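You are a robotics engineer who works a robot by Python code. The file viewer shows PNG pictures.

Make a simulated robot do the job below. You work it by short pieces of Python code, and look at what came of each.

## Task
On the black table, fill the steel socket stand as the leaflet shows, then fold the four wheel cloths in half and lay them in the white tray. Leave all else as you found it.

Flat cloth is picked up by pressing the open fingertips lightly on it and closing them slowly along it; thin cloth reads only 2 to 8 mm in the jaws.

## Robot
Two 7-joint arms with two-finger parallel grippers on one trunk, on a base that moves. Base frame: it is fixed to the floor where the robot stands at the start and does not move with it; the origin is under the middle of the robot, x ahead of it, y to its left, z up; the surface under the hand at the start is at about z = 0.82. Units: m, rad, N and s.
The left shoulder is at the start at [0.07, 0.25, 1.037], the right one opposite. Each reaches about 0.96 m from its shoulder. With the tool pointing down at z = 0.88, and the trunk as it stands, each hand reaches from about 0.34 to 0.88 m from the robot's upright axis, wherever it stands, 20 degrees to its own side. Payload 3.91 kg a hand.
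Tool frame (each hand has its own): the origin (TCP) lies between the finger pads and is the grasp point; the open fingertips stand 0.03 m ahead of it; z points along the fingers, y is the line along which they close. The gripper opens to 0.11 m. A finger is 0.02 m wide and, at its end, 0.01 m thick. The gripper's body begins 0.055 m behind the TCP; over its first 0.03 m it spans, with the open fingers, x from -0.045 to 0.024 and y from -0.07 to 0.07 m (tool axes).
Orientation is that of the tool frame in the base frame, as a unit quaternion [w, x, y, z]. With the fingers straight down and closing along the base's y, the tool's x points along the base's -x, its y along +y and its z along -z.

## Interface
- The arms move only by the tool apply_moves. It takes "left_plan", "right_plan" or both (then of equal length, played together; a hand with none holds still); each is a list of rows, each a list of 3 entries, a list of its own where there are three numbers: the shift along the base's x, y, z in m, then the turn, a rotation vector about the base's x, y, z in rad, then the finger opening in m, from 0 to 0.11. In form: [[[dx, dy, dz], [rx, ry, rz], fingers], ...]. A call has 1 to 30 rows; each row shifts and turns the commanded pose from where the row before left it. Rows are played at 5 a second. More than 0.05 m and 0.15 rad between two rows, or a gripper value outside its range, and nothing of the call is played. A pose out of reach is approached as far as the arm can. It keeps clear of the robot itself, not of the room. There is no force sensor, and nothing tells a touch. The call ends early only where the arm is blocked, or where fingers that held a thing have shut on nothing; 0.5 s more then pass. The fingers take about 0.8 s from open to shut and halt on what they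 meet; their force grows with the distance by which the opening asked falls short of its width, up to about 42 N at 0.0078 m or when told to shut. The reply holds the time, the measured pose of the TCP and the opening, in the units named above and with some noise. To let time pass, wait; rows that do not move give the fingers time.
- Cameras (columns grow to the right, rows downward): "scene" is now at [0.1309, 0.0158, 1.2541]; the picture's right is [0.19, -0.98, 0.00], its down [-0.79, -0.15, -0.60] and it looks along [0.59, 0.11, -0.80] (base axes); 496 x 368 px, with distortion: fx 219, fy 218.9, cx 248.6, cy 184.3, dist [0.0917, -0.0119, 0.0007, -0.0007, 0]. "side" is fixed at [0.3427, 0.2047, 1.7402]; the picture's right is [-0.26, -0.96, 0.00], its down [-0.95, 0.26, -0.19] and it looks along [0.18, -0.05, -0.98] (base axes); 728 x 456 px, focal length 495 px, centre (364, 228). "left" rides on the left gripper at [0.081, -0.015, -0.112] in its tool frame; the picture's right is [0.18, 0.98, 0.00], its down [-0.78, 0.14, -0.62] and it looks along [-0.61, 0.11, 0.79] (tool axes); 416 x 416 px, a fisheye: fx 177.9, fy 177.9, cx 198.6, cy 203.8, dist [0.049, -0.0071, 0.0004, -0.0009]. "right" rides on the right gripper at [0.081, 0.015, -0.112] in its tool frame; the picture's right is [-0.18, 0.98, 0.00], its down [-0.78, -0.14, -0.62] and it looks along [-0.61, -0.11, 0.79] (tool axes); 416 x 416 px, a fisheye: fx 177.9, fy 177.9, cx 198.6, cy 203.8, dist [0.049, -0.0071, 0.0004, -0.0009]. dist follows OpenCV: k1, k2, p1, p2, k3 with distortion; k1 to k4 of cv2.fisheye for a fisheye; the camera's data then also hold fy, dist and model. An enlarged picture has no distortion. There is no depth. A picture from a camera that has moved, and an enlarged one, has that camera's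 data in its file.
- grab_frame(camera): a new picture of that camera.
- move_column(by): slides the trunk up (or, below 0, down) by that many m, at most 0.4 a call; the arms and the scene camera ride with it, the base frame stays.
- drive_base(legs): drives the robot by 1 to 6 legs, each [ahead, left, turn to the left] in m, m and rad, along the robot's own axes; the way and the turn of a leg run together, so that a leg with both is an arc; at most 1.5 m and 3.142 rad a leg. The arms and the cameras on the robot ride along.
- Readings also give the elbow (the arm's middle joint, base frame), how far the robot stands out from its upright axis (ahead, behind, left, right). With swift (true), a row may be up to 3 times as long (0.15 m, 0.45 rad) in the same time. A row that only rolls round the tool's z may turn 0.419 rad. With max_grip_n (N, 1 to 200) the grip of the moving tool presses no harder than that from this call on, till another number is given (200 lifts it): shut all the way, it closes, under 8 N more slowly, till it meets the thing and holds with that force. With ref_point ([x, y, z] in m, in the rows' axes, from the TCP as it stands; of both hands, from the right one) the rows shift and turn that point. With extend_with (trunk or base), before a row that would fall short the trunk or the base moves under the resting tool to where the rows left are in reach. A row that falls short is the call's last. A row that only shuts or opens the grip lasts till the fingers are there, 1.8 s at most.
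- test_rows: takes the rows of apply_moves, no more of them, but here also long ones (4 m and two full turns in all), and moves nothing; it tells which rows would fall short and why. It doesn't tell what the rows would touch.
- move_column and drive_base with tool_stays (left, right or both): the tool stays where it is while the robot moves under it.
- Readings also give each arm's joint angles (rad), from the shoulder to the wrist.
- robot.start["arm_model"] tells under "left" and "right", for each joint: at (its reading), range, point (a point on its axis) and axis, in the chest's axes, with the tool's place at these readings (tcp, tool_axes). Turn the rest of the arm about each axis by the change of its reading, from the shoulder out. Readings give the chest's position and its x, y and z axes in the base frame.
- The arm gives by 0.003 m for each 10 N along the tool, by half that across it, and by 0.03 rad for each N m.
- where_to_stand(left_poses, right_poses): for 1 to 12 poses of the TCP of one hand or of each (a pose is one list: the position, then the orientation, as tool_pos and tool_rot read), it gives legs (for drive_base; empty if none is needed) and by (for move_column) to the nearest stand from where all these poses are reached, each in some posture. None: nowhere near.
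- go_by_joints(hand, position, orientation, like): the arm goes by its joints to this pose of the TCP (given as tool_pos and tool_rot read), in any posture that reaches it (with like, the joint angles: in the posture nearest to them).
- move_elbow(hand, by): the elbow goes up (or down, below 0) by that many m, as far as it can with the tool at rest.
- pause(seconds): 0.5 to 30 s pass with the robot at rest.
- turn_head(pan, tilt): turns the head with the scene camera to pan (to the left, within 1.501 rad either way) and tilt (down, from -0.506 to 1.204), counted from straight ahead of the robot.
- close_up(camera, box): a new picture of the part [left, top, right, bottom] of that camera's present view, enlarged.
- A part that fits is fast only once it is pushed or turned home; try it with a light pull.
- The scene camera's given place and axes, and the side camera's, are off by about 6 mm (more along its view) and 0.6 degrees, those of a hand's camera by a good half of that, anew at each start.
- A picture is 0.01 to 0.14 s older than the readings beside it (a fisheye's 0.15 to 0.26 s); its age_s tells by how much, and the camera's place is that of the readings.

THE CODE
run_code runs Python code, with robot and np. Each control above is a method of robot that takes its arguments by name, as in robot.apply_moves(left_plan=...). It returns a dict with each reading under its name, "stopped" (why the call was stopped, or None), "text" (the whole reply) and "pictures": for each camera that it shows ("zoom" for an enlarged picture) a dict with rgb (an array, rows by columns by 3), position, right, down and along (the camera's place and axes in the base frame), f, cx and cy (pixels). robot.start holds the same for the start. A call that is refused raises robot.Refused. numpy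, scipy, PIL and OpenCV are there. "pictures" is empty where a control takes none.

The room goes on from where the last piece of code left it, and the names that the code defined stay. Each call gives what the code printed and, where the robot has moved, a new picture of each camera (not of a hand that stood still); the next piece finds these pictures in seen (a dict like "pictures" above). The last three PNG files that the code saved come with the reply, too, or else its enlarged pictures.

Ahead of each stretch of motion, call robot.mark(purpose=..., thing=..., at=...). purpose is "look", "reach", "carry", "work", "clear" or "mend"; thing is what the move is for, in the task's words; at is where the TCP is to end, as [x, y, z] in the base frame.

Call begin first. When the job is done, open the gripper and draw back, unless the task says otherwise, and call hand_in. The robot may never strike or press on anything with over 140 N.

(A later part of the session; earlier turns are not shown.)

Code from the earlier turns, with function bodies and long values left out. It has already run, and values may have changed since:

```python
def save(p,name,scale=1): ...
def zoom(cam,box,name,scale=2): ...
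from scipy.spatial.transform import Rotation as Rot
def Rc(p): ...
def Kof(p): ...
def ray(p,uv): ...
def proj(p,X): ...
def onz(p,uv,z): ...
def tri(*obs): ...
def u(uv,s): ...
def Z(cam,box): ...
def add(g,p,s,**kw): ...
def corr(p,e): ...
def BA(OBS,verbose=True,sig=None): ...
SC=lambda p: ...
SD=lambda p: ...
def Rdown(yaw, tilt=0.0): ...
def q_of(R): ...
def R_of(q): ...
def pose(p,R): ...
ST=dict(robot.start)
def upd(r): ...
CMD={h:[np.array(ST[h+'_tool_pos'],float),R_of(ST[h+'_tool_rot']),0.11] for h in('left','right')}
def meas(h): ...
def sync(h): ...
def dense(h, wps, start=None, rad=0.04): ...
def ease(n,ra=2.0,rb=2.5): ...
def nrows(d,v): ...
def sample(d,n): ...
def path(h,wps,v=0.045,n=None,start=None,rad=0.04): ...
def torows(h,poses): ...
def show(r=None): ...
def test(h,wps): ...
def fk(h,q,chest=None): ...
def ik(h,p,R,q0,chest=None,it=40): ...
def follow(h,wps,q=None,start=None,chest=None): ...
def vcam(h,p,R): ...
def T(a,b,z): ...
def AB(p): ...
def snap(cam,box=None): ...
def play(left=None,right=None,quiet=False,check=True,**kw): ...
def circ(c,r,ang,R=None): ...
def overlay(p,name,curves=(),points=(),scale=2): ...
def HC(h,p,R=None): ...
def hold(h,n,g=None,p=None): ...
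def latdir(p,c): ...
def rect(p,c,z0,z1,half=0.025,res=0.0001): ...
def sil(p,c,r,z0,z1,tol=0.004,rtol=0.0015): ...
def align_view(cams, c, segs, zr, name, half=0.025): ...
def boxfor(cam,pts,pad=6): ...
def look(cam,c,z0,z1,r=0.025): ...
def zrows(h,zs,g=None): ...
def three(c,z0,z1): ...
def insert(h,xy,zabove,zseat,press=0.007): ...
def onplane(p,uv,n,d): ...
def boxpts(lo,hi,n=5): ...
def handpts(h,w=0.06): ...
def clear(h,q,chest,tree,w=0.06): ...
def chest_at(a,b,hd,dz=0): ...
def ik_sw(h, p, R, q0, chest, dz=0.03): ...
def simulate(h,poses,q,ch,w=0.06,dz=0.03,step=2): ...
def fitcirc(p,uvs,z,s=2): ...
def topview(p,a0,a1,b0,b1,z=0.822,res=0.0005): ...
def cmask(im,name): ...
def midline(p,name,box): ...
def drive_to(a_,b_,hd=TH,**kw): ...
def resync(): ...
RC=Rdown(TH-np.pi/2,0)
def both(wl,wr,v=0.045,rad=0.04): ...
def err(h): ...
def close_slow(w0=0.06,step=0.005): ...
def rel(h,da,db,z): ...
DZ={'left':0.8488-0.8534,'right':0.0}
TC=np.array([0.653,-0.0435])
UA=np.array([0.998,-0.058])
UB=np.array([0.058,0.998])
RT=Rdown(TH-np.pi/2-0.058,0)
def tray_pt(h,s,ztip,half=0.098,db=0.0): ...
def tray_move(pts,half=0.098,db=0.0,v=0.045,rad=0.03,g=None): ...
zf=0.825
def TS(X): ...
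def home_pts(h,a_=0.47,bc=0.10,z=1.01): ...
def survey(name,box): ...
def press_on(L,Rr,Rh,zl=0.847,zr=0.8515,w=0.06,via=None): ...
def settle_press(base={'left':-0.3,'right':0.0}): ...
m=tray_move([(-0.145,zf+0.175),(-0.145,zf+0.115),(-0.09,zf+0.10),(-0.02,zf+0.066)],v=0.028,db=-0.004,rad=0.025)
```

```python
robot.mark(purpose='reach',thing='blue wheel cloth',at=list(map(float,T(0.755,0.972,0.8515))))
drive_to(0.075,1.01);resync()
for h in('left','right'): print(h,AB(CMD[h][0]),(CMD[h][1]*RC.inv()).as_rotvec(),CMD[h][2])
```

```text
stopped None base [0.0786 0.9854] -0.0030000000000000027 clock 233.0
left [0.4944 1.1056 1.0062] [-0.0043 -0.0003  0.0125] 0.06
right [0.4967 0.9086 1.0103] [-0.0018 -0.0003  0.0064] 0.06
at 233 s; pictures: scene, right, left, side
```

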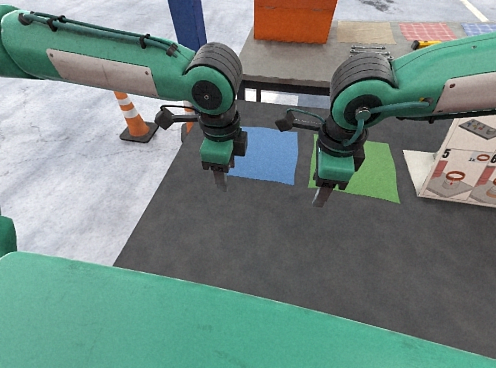

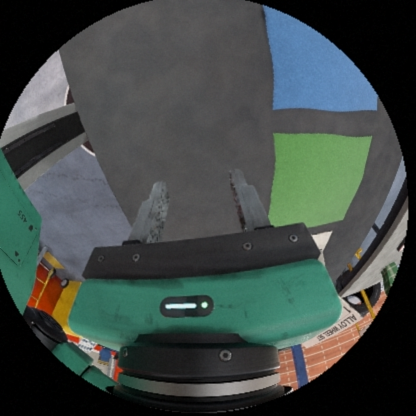

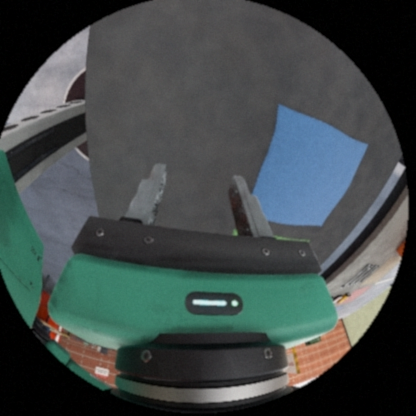

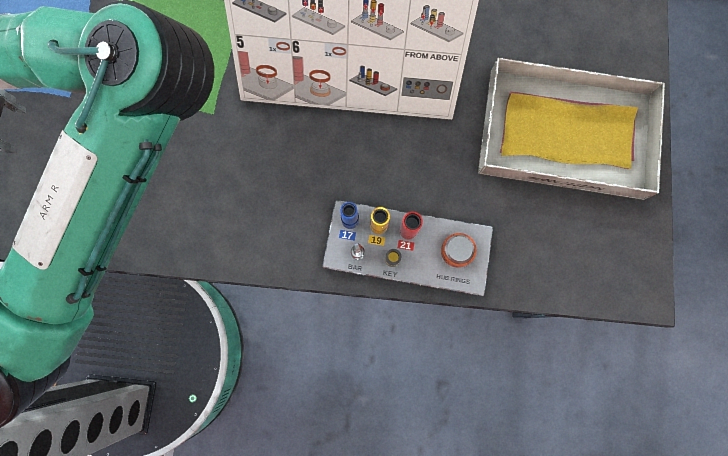

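```python
survey('blue',(0.58,0.93,0.915,1.25))
m=press_on((0.755,1.165),(0.757,0.972),RC)
print(robot.test_rows(left_plan=torows('left',m['left']),right_plan=torows('right',m['right']))['text'][:600])
simulate('right',m['right'],np.array(ST['right_joint angles']),None)
```

```text
right cam
blue b 0.9480 near 0.6265 far 0.8845 mid 0.7555
blue b 0.9610 near 0.6280 far 0.8815 mid 0.7548
blue b 0.9730 near 0.6290 far 0.8810 mid 0.7550
blue b 1.0015 near 0.6310 far 0.8425 mid 0.7368
blue b 1.0300 near 0.6300 far 0.8020 mid 0.7160
blue b 1.0420 near 0.6295 far 0.7815 mid 0.7055
blue b 1.0550 near 0.6285 far 0.7585 mid 0.6935
edges 0.9330000000000349 1.0700000000000198
left cam
blue b 0.9425 near 0.6875 far 0.8830 mid 0.7853
blue b 0.9555 near 0.6745 far 0.8810 mid 0.7778
blue b 0.9675 near 0.6640 far 0.8795 mid 0.7718
blue b 1.0575 near 0.6235 far 0.8845 mid 0.7540
blue b 1.1475 near 0.6205 far 0.8730 mid 0.7468
blue b 1.1595 near 0.6175 far 0.8720 mid 0.7448
blue b 1.1725 near 0.6150 far 0.8715 mid 0.7433
edges 0.9275000000000355 1.1875000000000069
every row is in reach
[0.507 0.911 1.007] 0.0 [ 1.75  0.55 -1.58  2.14 -1.4   1.56  0.01] upper 0.265 other 0.471
[0.575 0.928 0.98 ] 0.0 [ 1.71  0.48 -1.63  1.93 -1.46  1.53 -0.14] upper 0.246 other 0.48
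[0.654 0.947 0.951] 0.0 [ 1.66  0.38 -1.68  1.65 -1.49  1.49 -0.31] upper 0.224 other 0.501
[0.733 0.966 0.921] 0.0 [ 1.62  0.24 -1.72  1.33 -1.49  1.45 -0.5 ] upper 0.208 other 0.538
[0.757 0.972 0.869] 0.0 [ 1.56  0.18 -1.77  1.19 -1.51  1.38 -0.57] upper 0.198 other 0.548
[0.757 0.972 0.856] 0.0 [ 1.54  0.18 -1.78  1.18 -1.51  1.36 -0.58] upper 0.195 other 0.547
[0.757 0.972 0.852] 0.0 [ 1.54  0.18 -1.78  1.18 -1.52  1.36 -0.58] upper 0.194 other 0.546
at 233 s; pictures: scene, side, a.png
```

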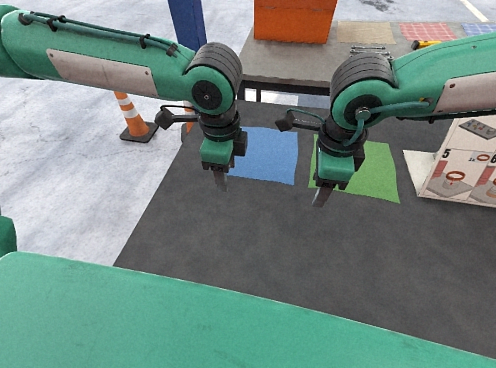

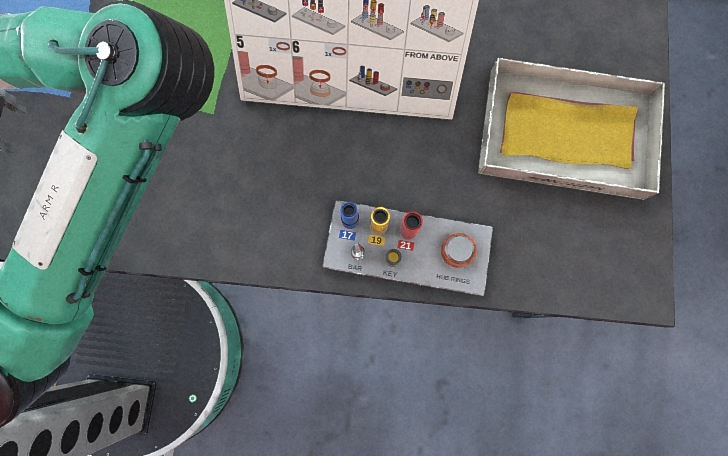

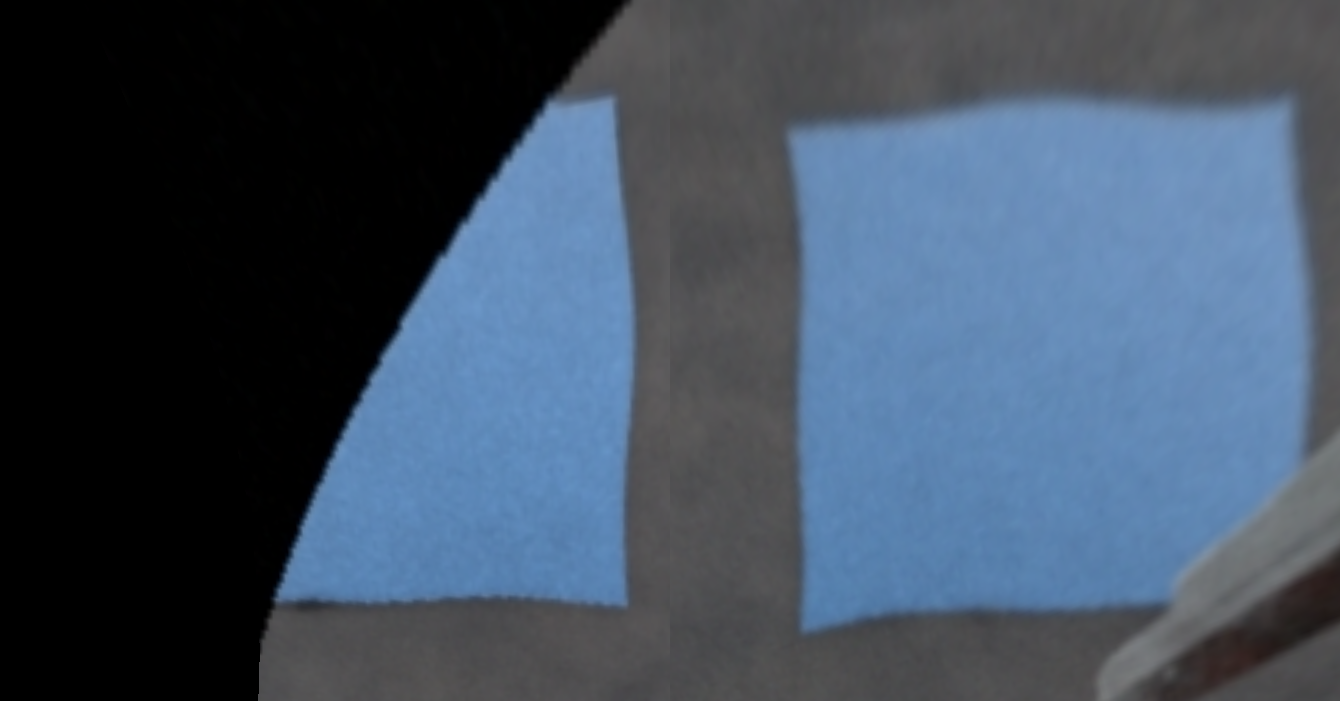

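```python
RB=Rot.from_euler('z',0.03)*RC
L=(0.7455,1.1595);Rr=(0.755,0.961)
play(**both([(T(L[0],L[1],0.925),RB,0.06)],[(T(Rr[0],Rr[1],0.929),RB,0.06)]))
survey('blue',(0.58,0.93,0.915,1.25))
```

```text
left [1.1108 0.8166 0.9236] err [ 0.528  -0.4108 -1.4   ] rot [ 0.0007 -0.0044 -0.0004] w 0.0582 elbow [0.9751, 1.1621, 1.1599]
right [1.0483 0.6298 0.928 ] err [ 0.0083  1.6038 -1.    ] rot [0.0049 0.0035 0.004 ] w 0.0582 elbow [0.739, 0.4332, 1.198]
right cam
blue b 0.9485 near 0.6325 far 0.8850 mid 0.7588
blue b 0.9615 near 0.6335 far 0.8840 mid 0.7588
blue b 0.9735 near 0.6345 far 0.8830 mid 0.7588
blue b 1.0410 near 0.6340 far 0.8870 mid 0.7605
blue b 1.1085 near 0.6325 far 0.8840 mid 0.7583
blue b 1.1205 near 0.6330 far 0.8820 mid 0.7575
blue b 1.1335 near 0.6320 far 0.8555 mid 0.7438
edges 0.9335000000000349 1.1485000000000112
left cam
blue b 1.0260 near 0.6275 far 0.8450 mid 0.7363
blue b 1.0390 near 0.6265 far 0.8370 mid 0.7318
blue b 1.0510 near 0.6255 far 0.8300 mid 0.7278
blue b 1.1005 near 0.6255 far 0.8795 mid 0.7525
blue b 1.1500 near 0.6230 far 0.8720 mid 0.7475
blue b 1.1620 near 0.6210 far 0.8710 mid 0.7460
blue b 1.1750 near 0.6185 far 0.8700 mid 0.7443
edges 1.0110000000000263 1.1900000000000066
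at 235 s; pictures: scene, right, left, side, a.png
```

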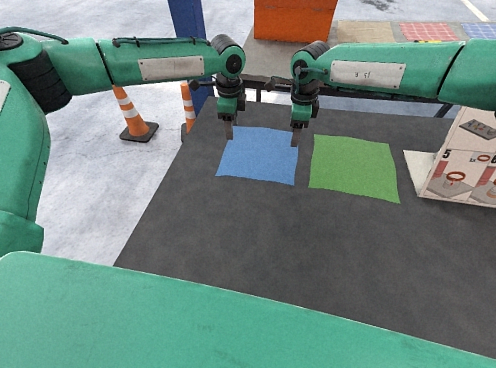

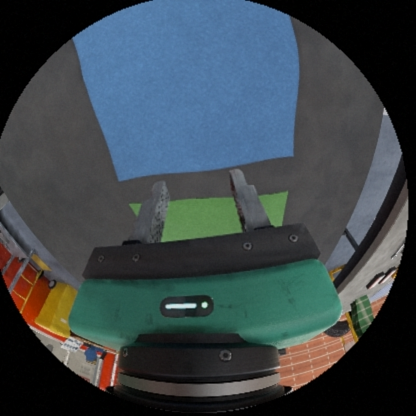

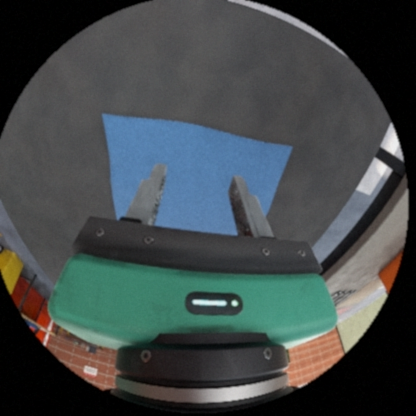

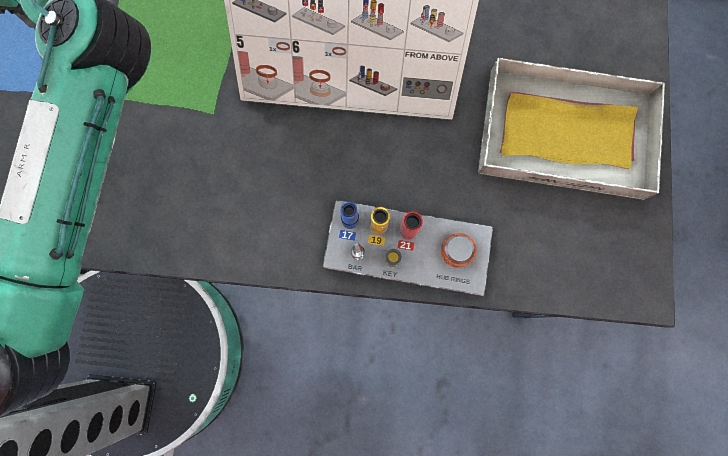

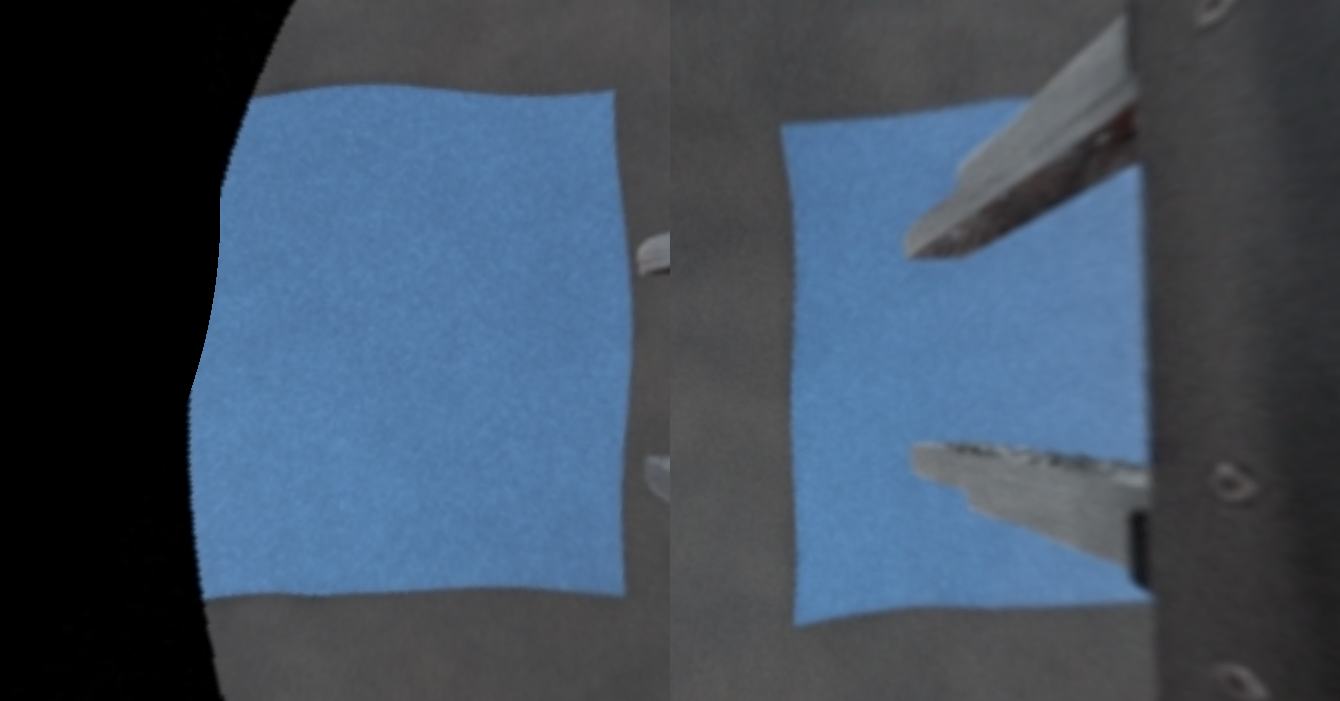

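```python
L=(0.746,1.161);Rr=(0.7585,0.9625)
mv={}
for h,c,z in(('left',L,0.848),('right',Rr,0.852)):
    mv[h]=[(T(c[0],c[1],zz),RB,0.06) for zz in(z+0.05,z+0.025,z+0.01,z+0.004,z)]
play(**mv)
print(err('left'),err('right'))
```

```text
left [1.1113 0.8176 0.8473] err [ 0.0255 -0.6335 -0.7   ] rot [ 0.0018 -0.006  -0.0016] w 0.0582 elbow [0.9762, 1.1552, 1.124]
right [1.0519 0.6293 0.8538] err [-0.1966  0.9519  1.8   ] rot [ 0.0023 -0.0033  0.0012] w 0.0582 elbow [0.7481, 0.44, 1.1569]
[ 0.0255 -0.6335 -0.7   ] [-0.1966  0.9519  1.8   ]
at 237 s; pictures: scene, right, left, side
```

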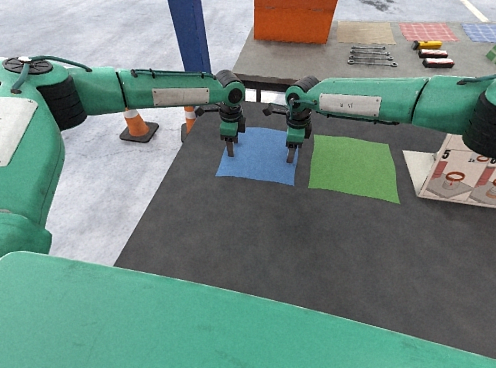

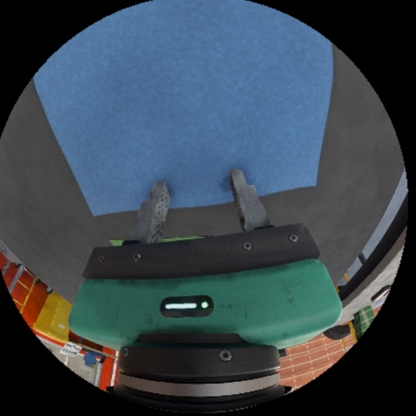

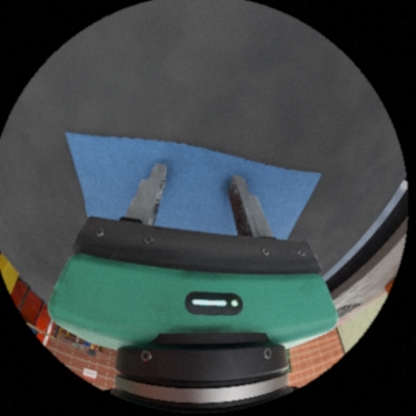

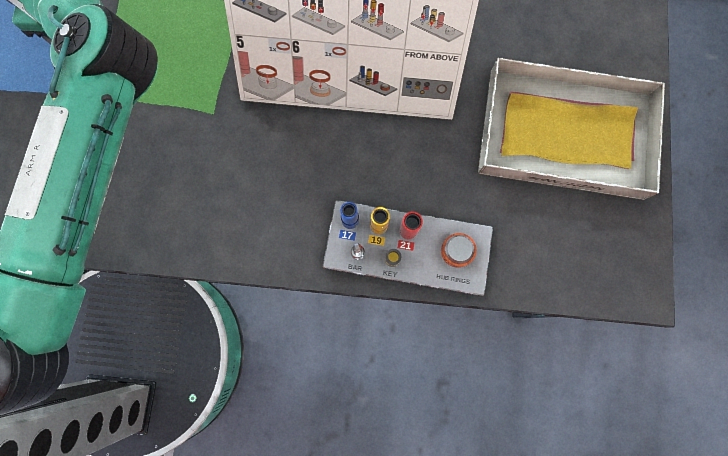

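```python
ok=settle_press(base={'left':-0.9,'right':-0.5})
print(ok,err('left'),err('right'))
if ok:
    robot.mark(purpose='work',thing='blue wheel cloth',at=list(map(float,CMD['right'][0])))
    close_slow()
    z=zoom('scene',[200,105,320,195],'a.png',2)
```

```text
left [1.1114 0.8177 0.8469] err [ 0.1255 -0.5335  1.4   ] rot [-0.0009 -0.0056 -0.0016] w 0.0582 elbow [0.9762, 1.1552, 1.124]
right [1.0519 0.6293 0.8538] err [-0.1966  0.9519  1.8   ] rot [ 0.0023 -0.0033  0.0012] w 0.0582 elbow [0.7481, 0.44, 1.1569]
True [ 0.1255 -0.5335  1.4   ] [-0.1966  0.9519  1.8   ]
left [1.1122 0.8173 0.8472] err [ 0.9255 -0.9335  1.7   ] rot [-0.0021 -0.0039  0.0012] w 0.0021 elbow [0.9759, 1.1551, 1.1229]
right [1.0522 0.6299 0.854 ] err [0.1034 1.5519 2.    ] rot [-0.0042 -0.0079  0.0068] w 0.0023 elbow [0.7492, 0.44, 1.157]
at 242 s; pictures: scene, right, left, side, a.png
```

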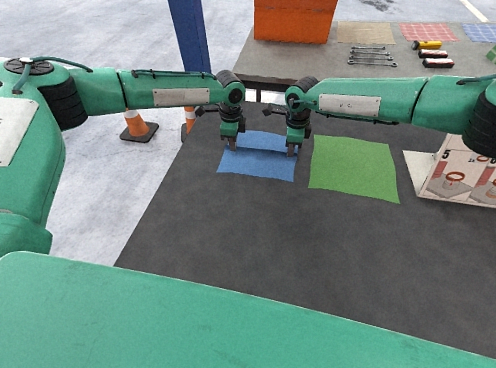

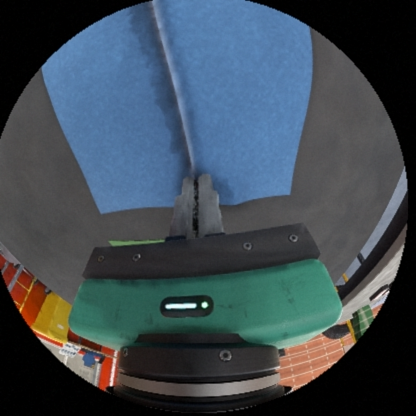

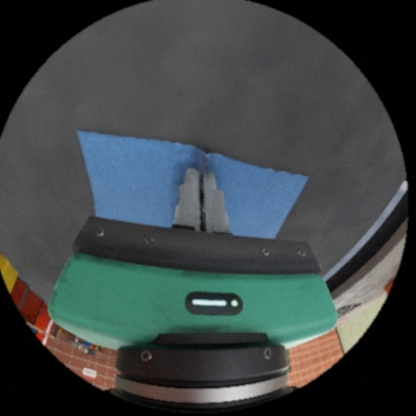

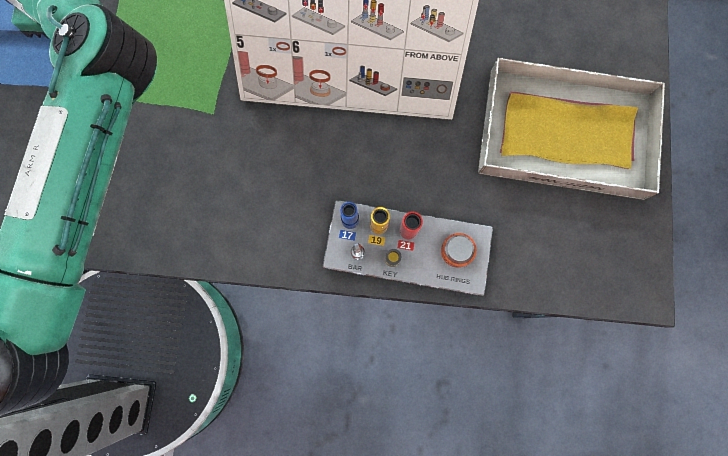

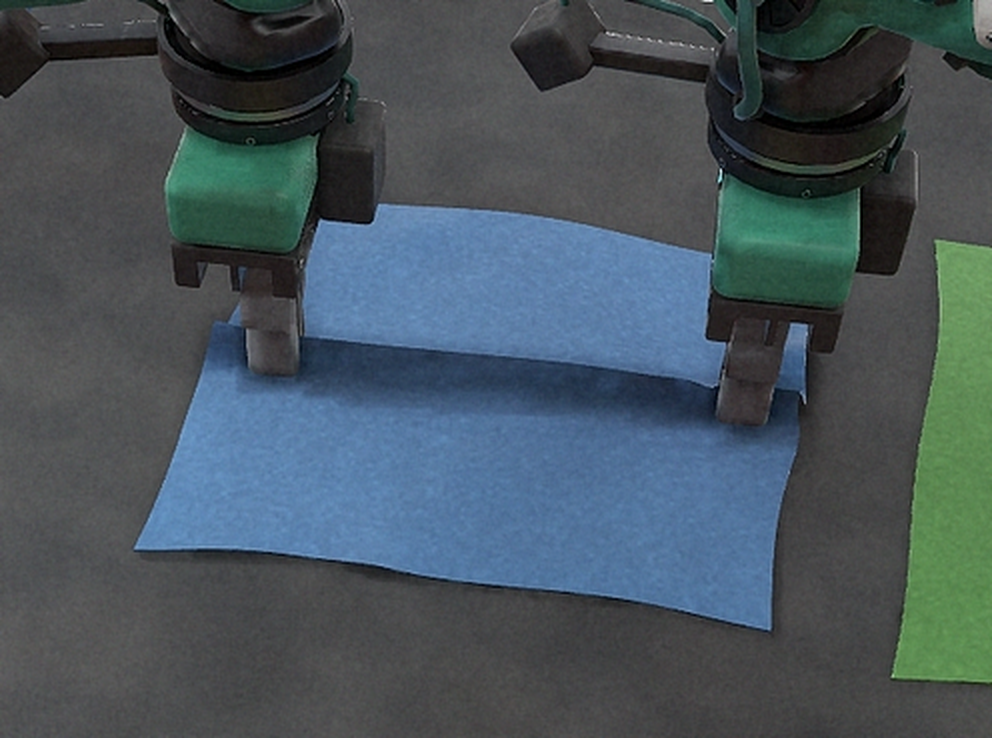

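```python
DZ['left']=-0.005
hf=np.linalg.norm((CMD['left'][0]-CMD['right'][0])[:2])/2;print(hf)
hf=0.0988
def carry_pt(h,bc): return T(0.53+(-0.003 if h=='left' else 0),bc+(hf if h=='left' else -hf),1.09+DZ[h])
robot.mark(purpose='work',thing='blue wheel cloth',at=list(map(float,carry_pt('right',1.0))))
m=both(*[[(rel(h,0,0,0.995+DZ[h]),),(carry_pt(h,1.0),RC)] for h in('left','right')],v=0.03)
play(**m)
```

```text
0.09944659370737646
left [0.8849 0.8376 1.0842] err [ 0.4009 -0.7029 -0.8   ] rot [ 0.0011 -0.0016  0.0024] w 0.0021 elbow [0.9479, 1.2018, 1.2541]
right [0.8161 0.6536 1.0891] err [-0.6683  0.9508 -0.9   ] rot [ 0.0011 -0.0016  0.004 ] w 0.0023 elbow [0.61, 0.3459, 1.3151]
at 245 s; pictures: scene, right, left, side
```

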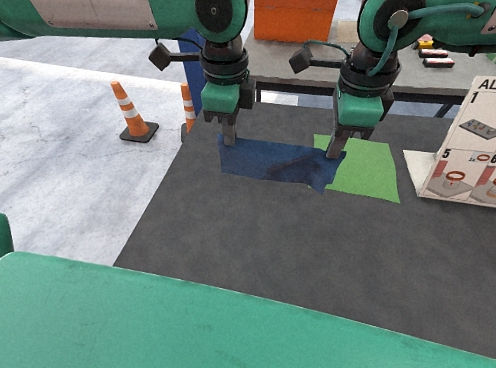

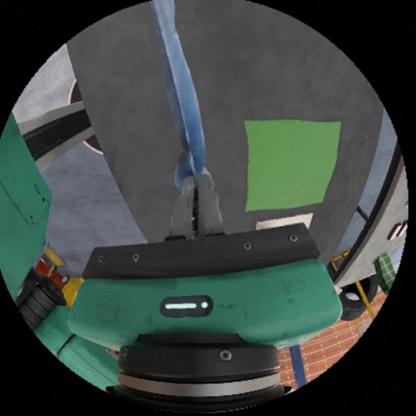

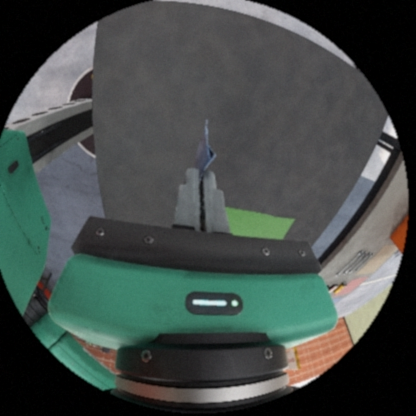

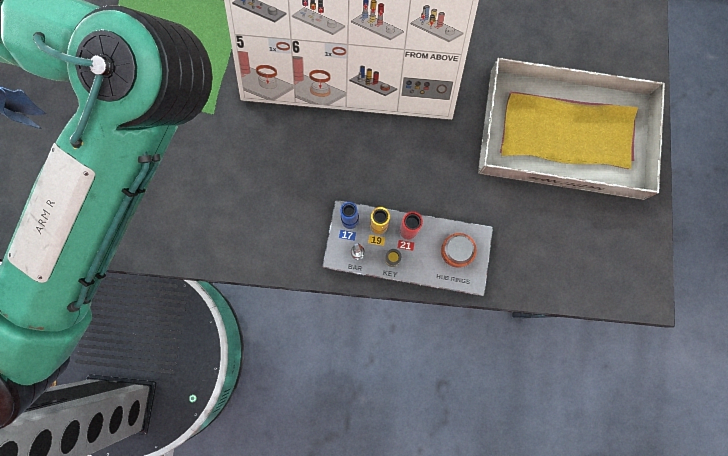

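```python
z=zoom('scene',[205,115,365,215],'a.png',2)
z=zoom('side',[0,70,90,150],'b.png',1)
z=zoom('right',[120,60,270,210],'c.png',2)
```

```text
at 246 s; pictures: a.png, b.png, c.png
```

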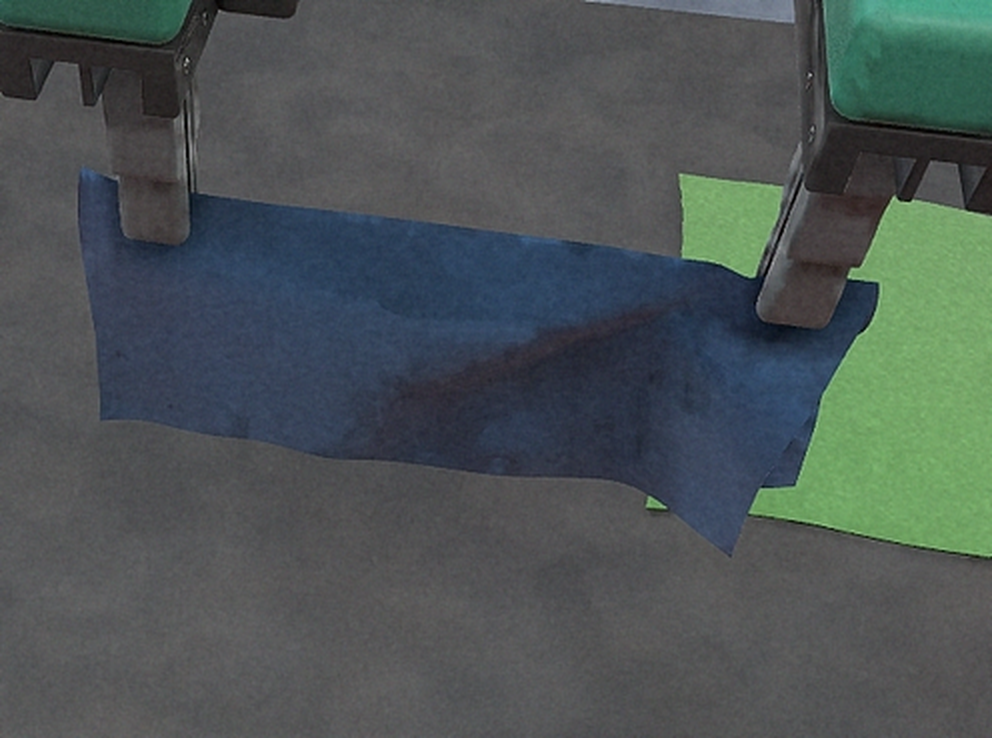

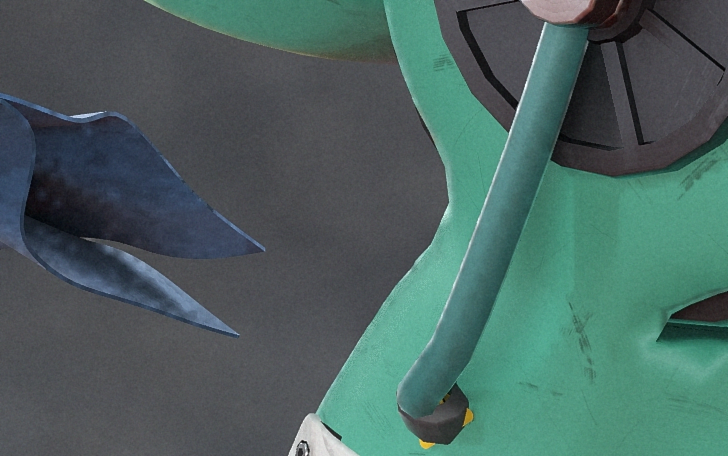

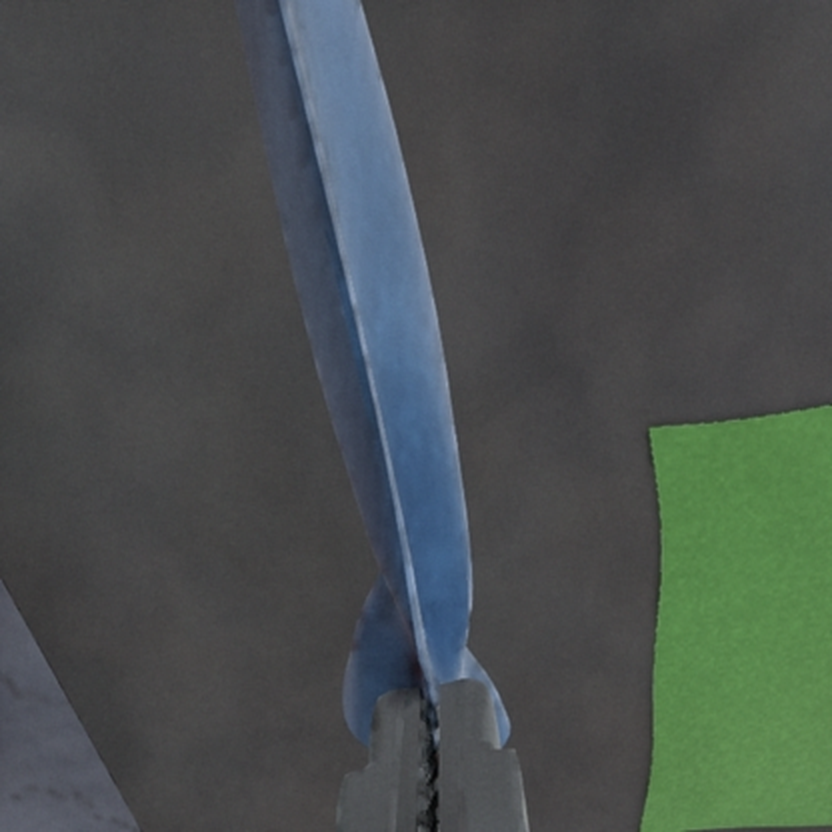

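```python
robot.mark(purpose='carry',thing='blue wheel cloth',at=list(map(float,tray_pt('right',0.042,zf+0.014))))
drive_to(0.07,0.075);resync()
for h in('left','right'): print(h,AB(CMD[h][0]),(CMD[h][1]*RT.inv()).as_rotvec(),CMD[h][2])
print(np.linalg.norm((CMD['left'][0]-CMD['right'][0])[:2]))
m=tray_move([(-0.145,zf+0.175),(-0.145,zf+0.115),(-0.09,zf+0.10),(-0.02,zf+0.068)],v=0.028,db=-0.004,rad=0.025,half=0.0988)
play(**m)
z=zoom('scene',[240,110,410,236],'a.png',2)
```

```text
stopped None base [0.0785 0.0892] 0.024999999999999967 clock 250.8
left [0.5231 0.2137 1.0847] [-0.001   0.0009  0.0865] 0.0
right [0.5322 0.0165 1.0892] [-0.001  -0.0001  0.0888] 0.0
0.19737631913320416
left [ 0.6111 -0.1798  0.918 ] err [-0.2953 -2.129  -1.2   ] rot [ 0.0011 -0.0017  0.0027] w 0.0021 elbow [0.644, 0.186, 1.1718]
right [ 0.5314 -0.3592  0.9241] err [-1.6997 -0.3354 -0.1   ] rot [ 0.0066 -0.0029 -0.0018] w 0.0023 elbow [0.237, -0.569, 1.2071]
at 254 s; pictures: scene, right, left, side, a.png
```

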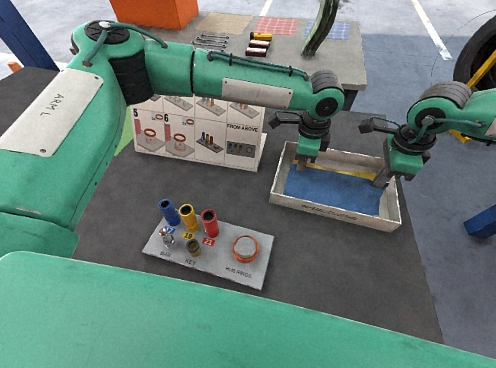

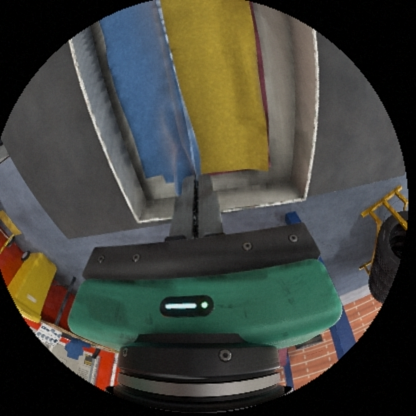

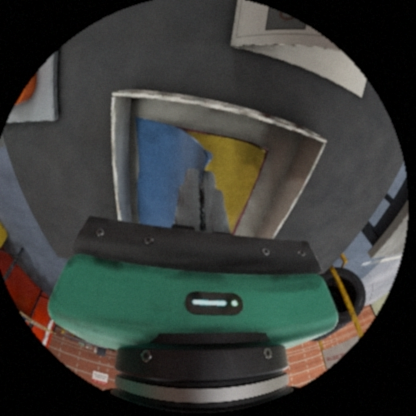

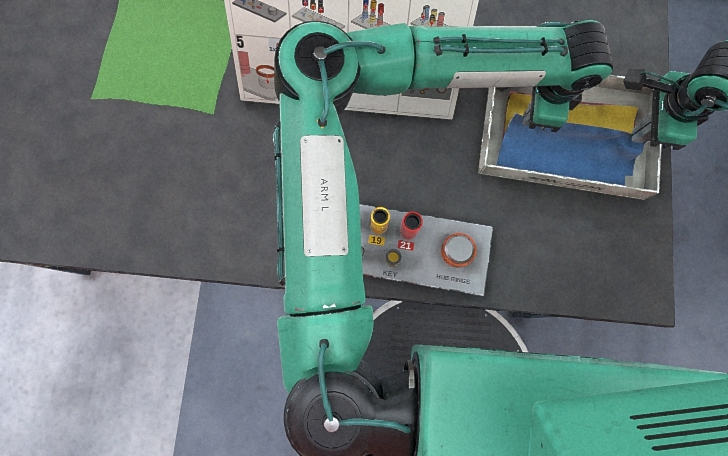

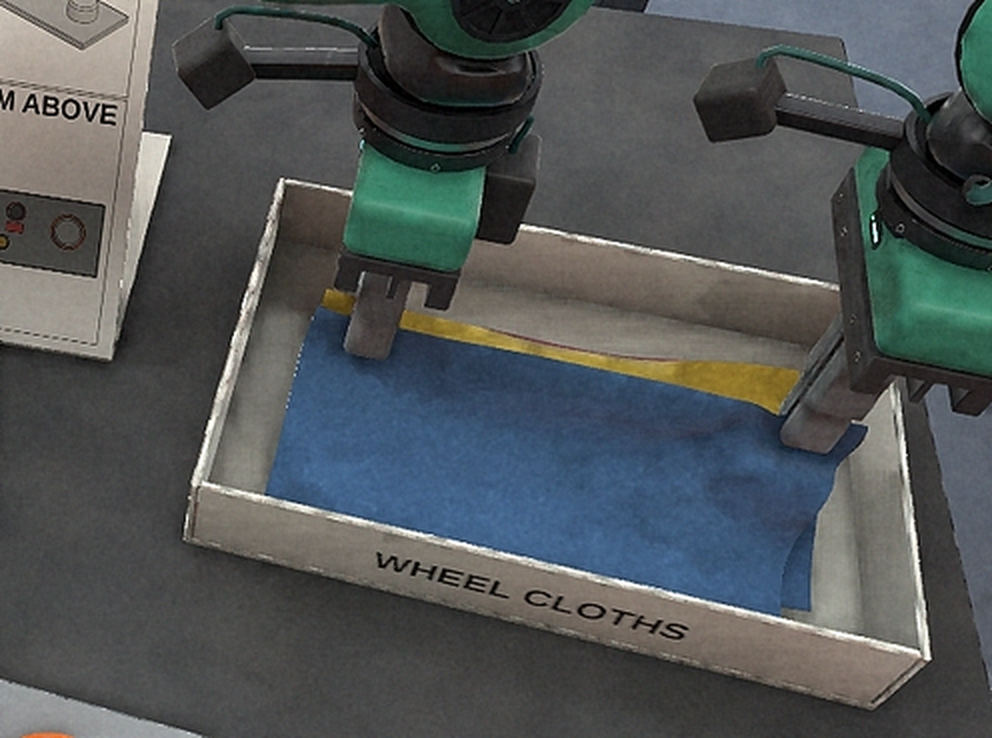

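```python
z=zoom('side',[480,95,670,205],'a.png',2)
z=zoom('right',[90,60,250,220],'b.png',2)
```

```text
at 255 s; pictures: a.png, b.png
```

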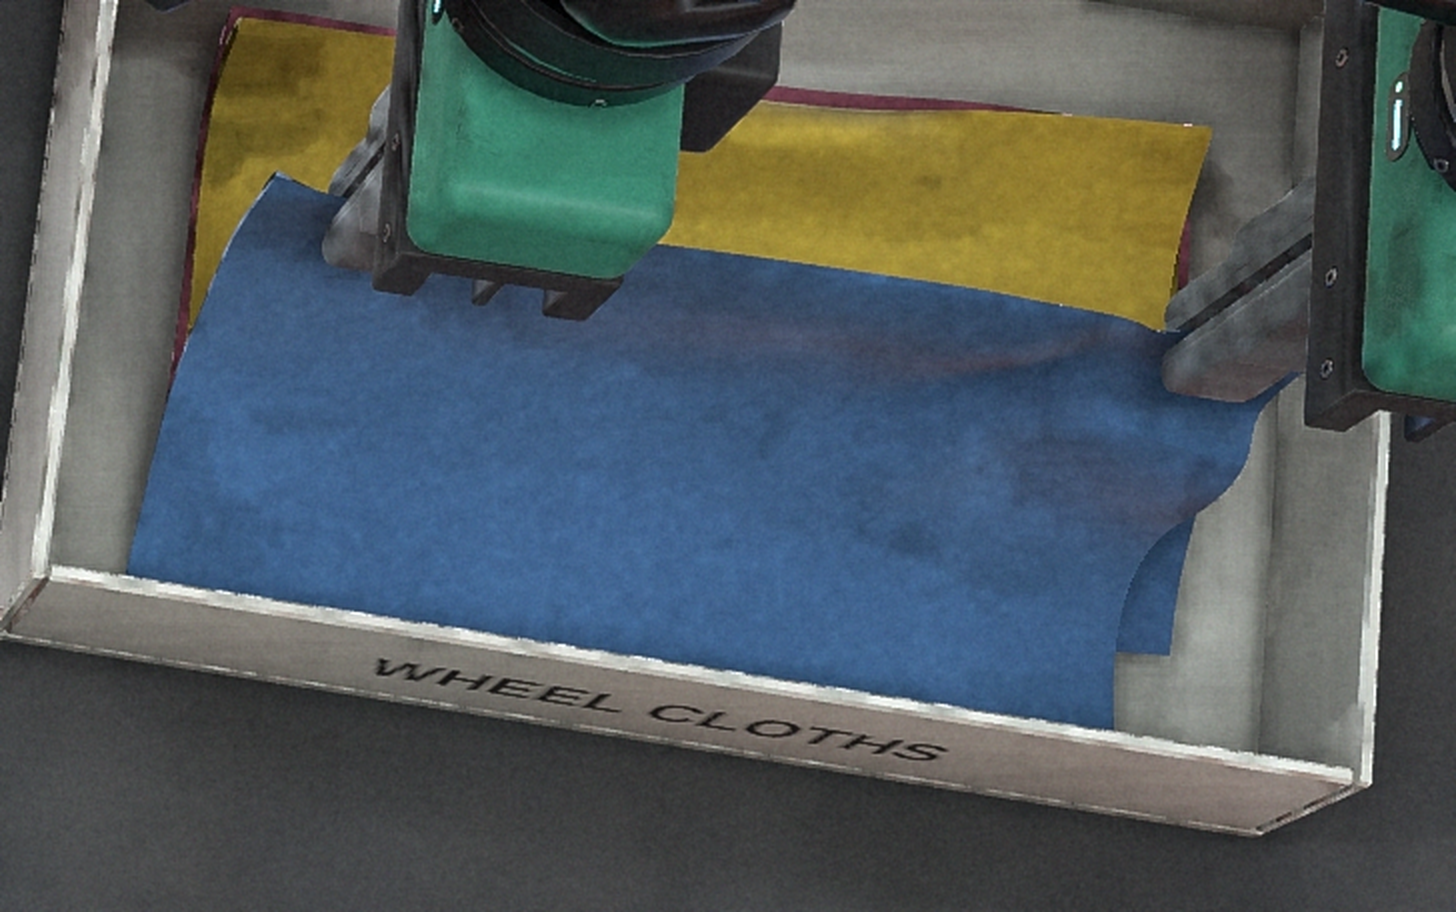

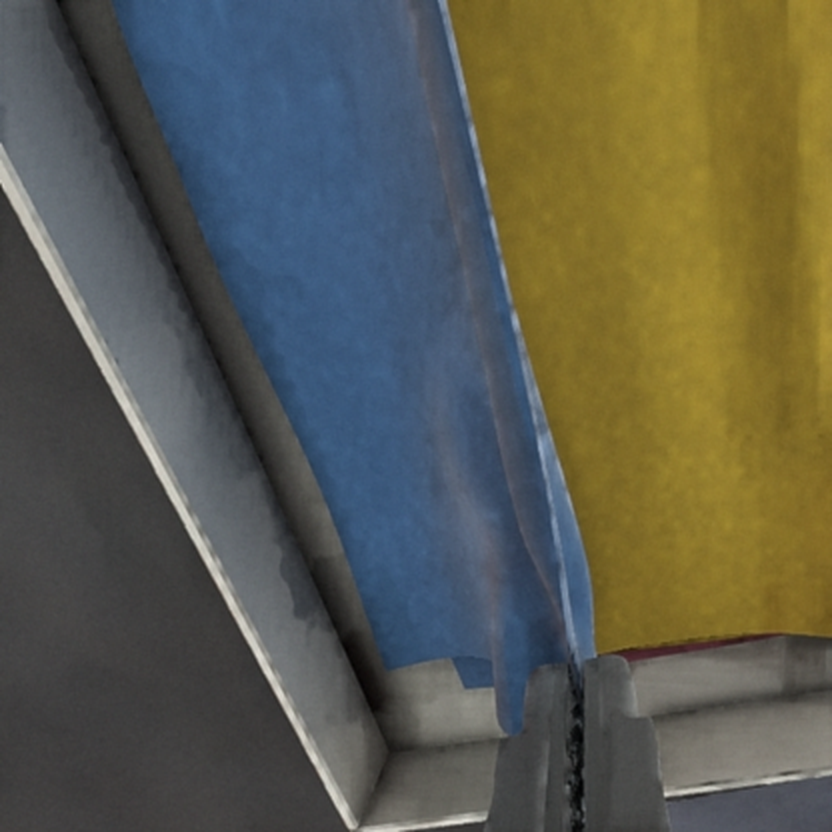

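```python
zz=HC('right',z)
def tr(p):
    q=AB(p)[:2]-TC;return np.array([q@UA,q@UB])
for px in((388,668),(465,688),(385,748)):
    print(tr(onz(zz,(px[0]/2,px[1]/2),zf+0.003)))
```

```text
[-0.0953 -0.1222]
[-0.0706 -0.135 ]
[-0.1092 -0.1554]
at 255 s; pictures: none, as the robot has not moved
```

```python
play(**tray_move([(0.022,zf+0.036),(0.04,zf+0.017),(0.054,zf+0.014)],v=0.016,db=-0.004,half=0.0988,rad=0.015))
z=zoom('side',[480,75,670,205],'a.png',2)
z=zoom('right',[50,80,250,280],'b.png',2)
```

```text
left [ 0.6786 -0.2104  0.8649] err [-0.2502 -2.3583 -0.3   ] rot [ 0.0022 -0.0034 -0.0001] w 0.0021 elbow [0.6367, 0.1519, 1.139]
right [ 0.5994 -0.3898  0.8702] err [-1.1546 -0.5647  0.    ] rot [ 0.0055 -0.0012 -0.0028] w 0.0023 elbow [0.2831, -0.55, 1.1809]
at 257 s; pictures: scene, right, left, side, a.png, b.png
```

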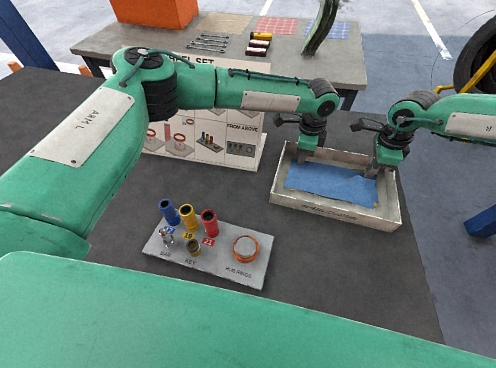

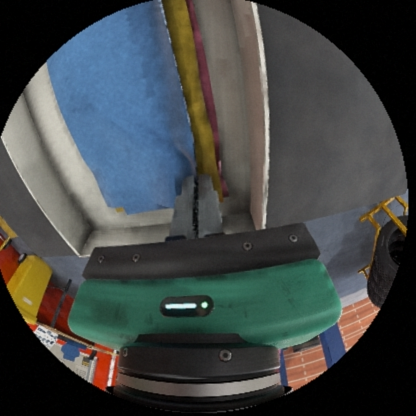

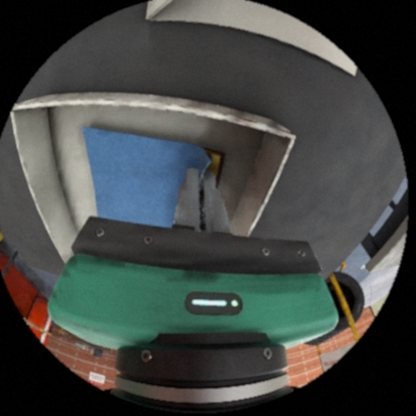

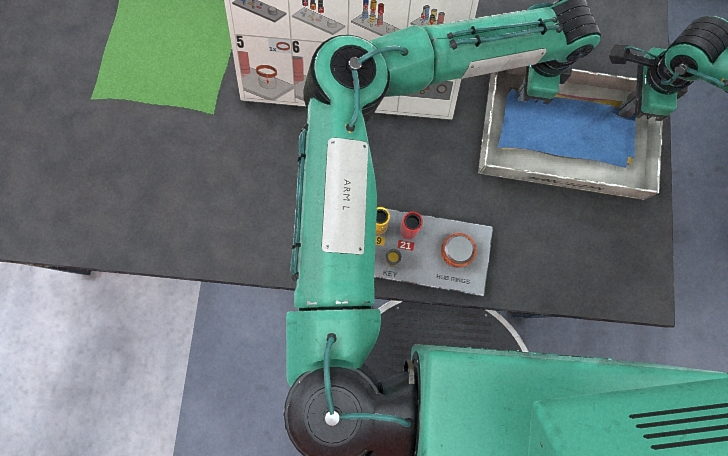

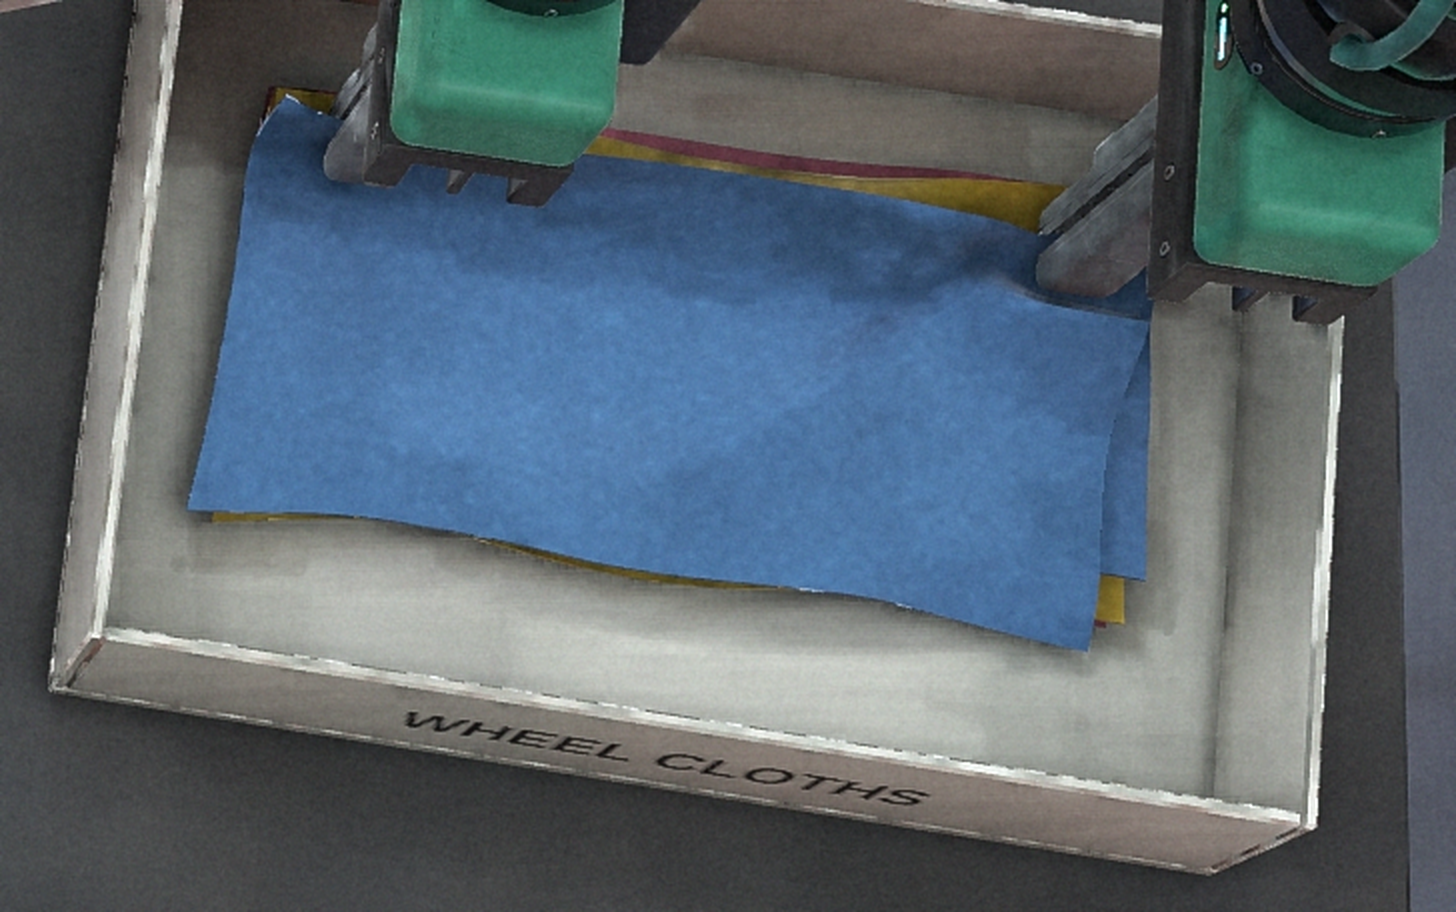

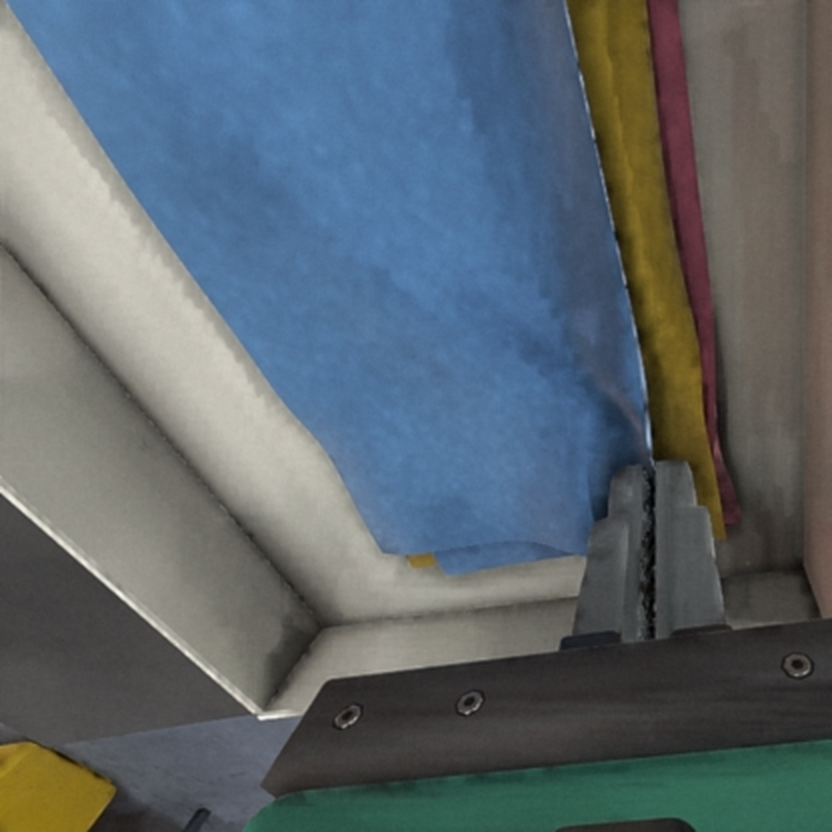

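```python
robot.mark(purpose='clear',thing='blue wheel cloth',at=list(map(float,home_pts('right'))))
play(left=hold('left',2,0.026),right=hold('right',2,0.026),check=False)
play(**both(*[[(tray_pt(h,0.066,zf+0.038,db=-0.004),RT,0.028),(tray_pt(h,0.055,zf+0.11,db=-0.004),RT,0.04),(home_pts(h),RC,0.06)] for h in('left','right')],v=0.04,rad=0.02))
z=zoom('right',[230,40,390,240],'a.png',2)
z=zoom('side',[470,45,680,205],'b.png',2)
```

```text
left [ 0.6785 -0.2091  0.8646] err [-0.3502 -1.0583 -0.6   ] rot [ 0.0022 -0.0034 -0.0001] w 0.026 elbow [0.637, 0.153, 1.138]
right [ 0.5989 -0.3888  0.8697] err [-1.6546  0.4353 -0.5   ] rot [ 0.0072 -0.0001 -0.0028] w 0.0262 elbow [0.2841, -0.5498, 1.181]
left [0.5108 0.0163 1.0044] err [ 1.0859 -0.8903 -0.6   ] rot [ 0.005  -0.0038 -0.0004] w 0.0591 elbow [0.63, 0.365, 1.2281]
right [ 0.4393 -0.166   1.0097] err [-0.4521 -0.1021 -0.3   ] rot [ 0.0028 -0.0005  0.004 ] w 0.0593 elbow [0.308, -0.5031, 1.2829]
at 262 s; pictures: scene, right, left, side, a.png, b.png
```

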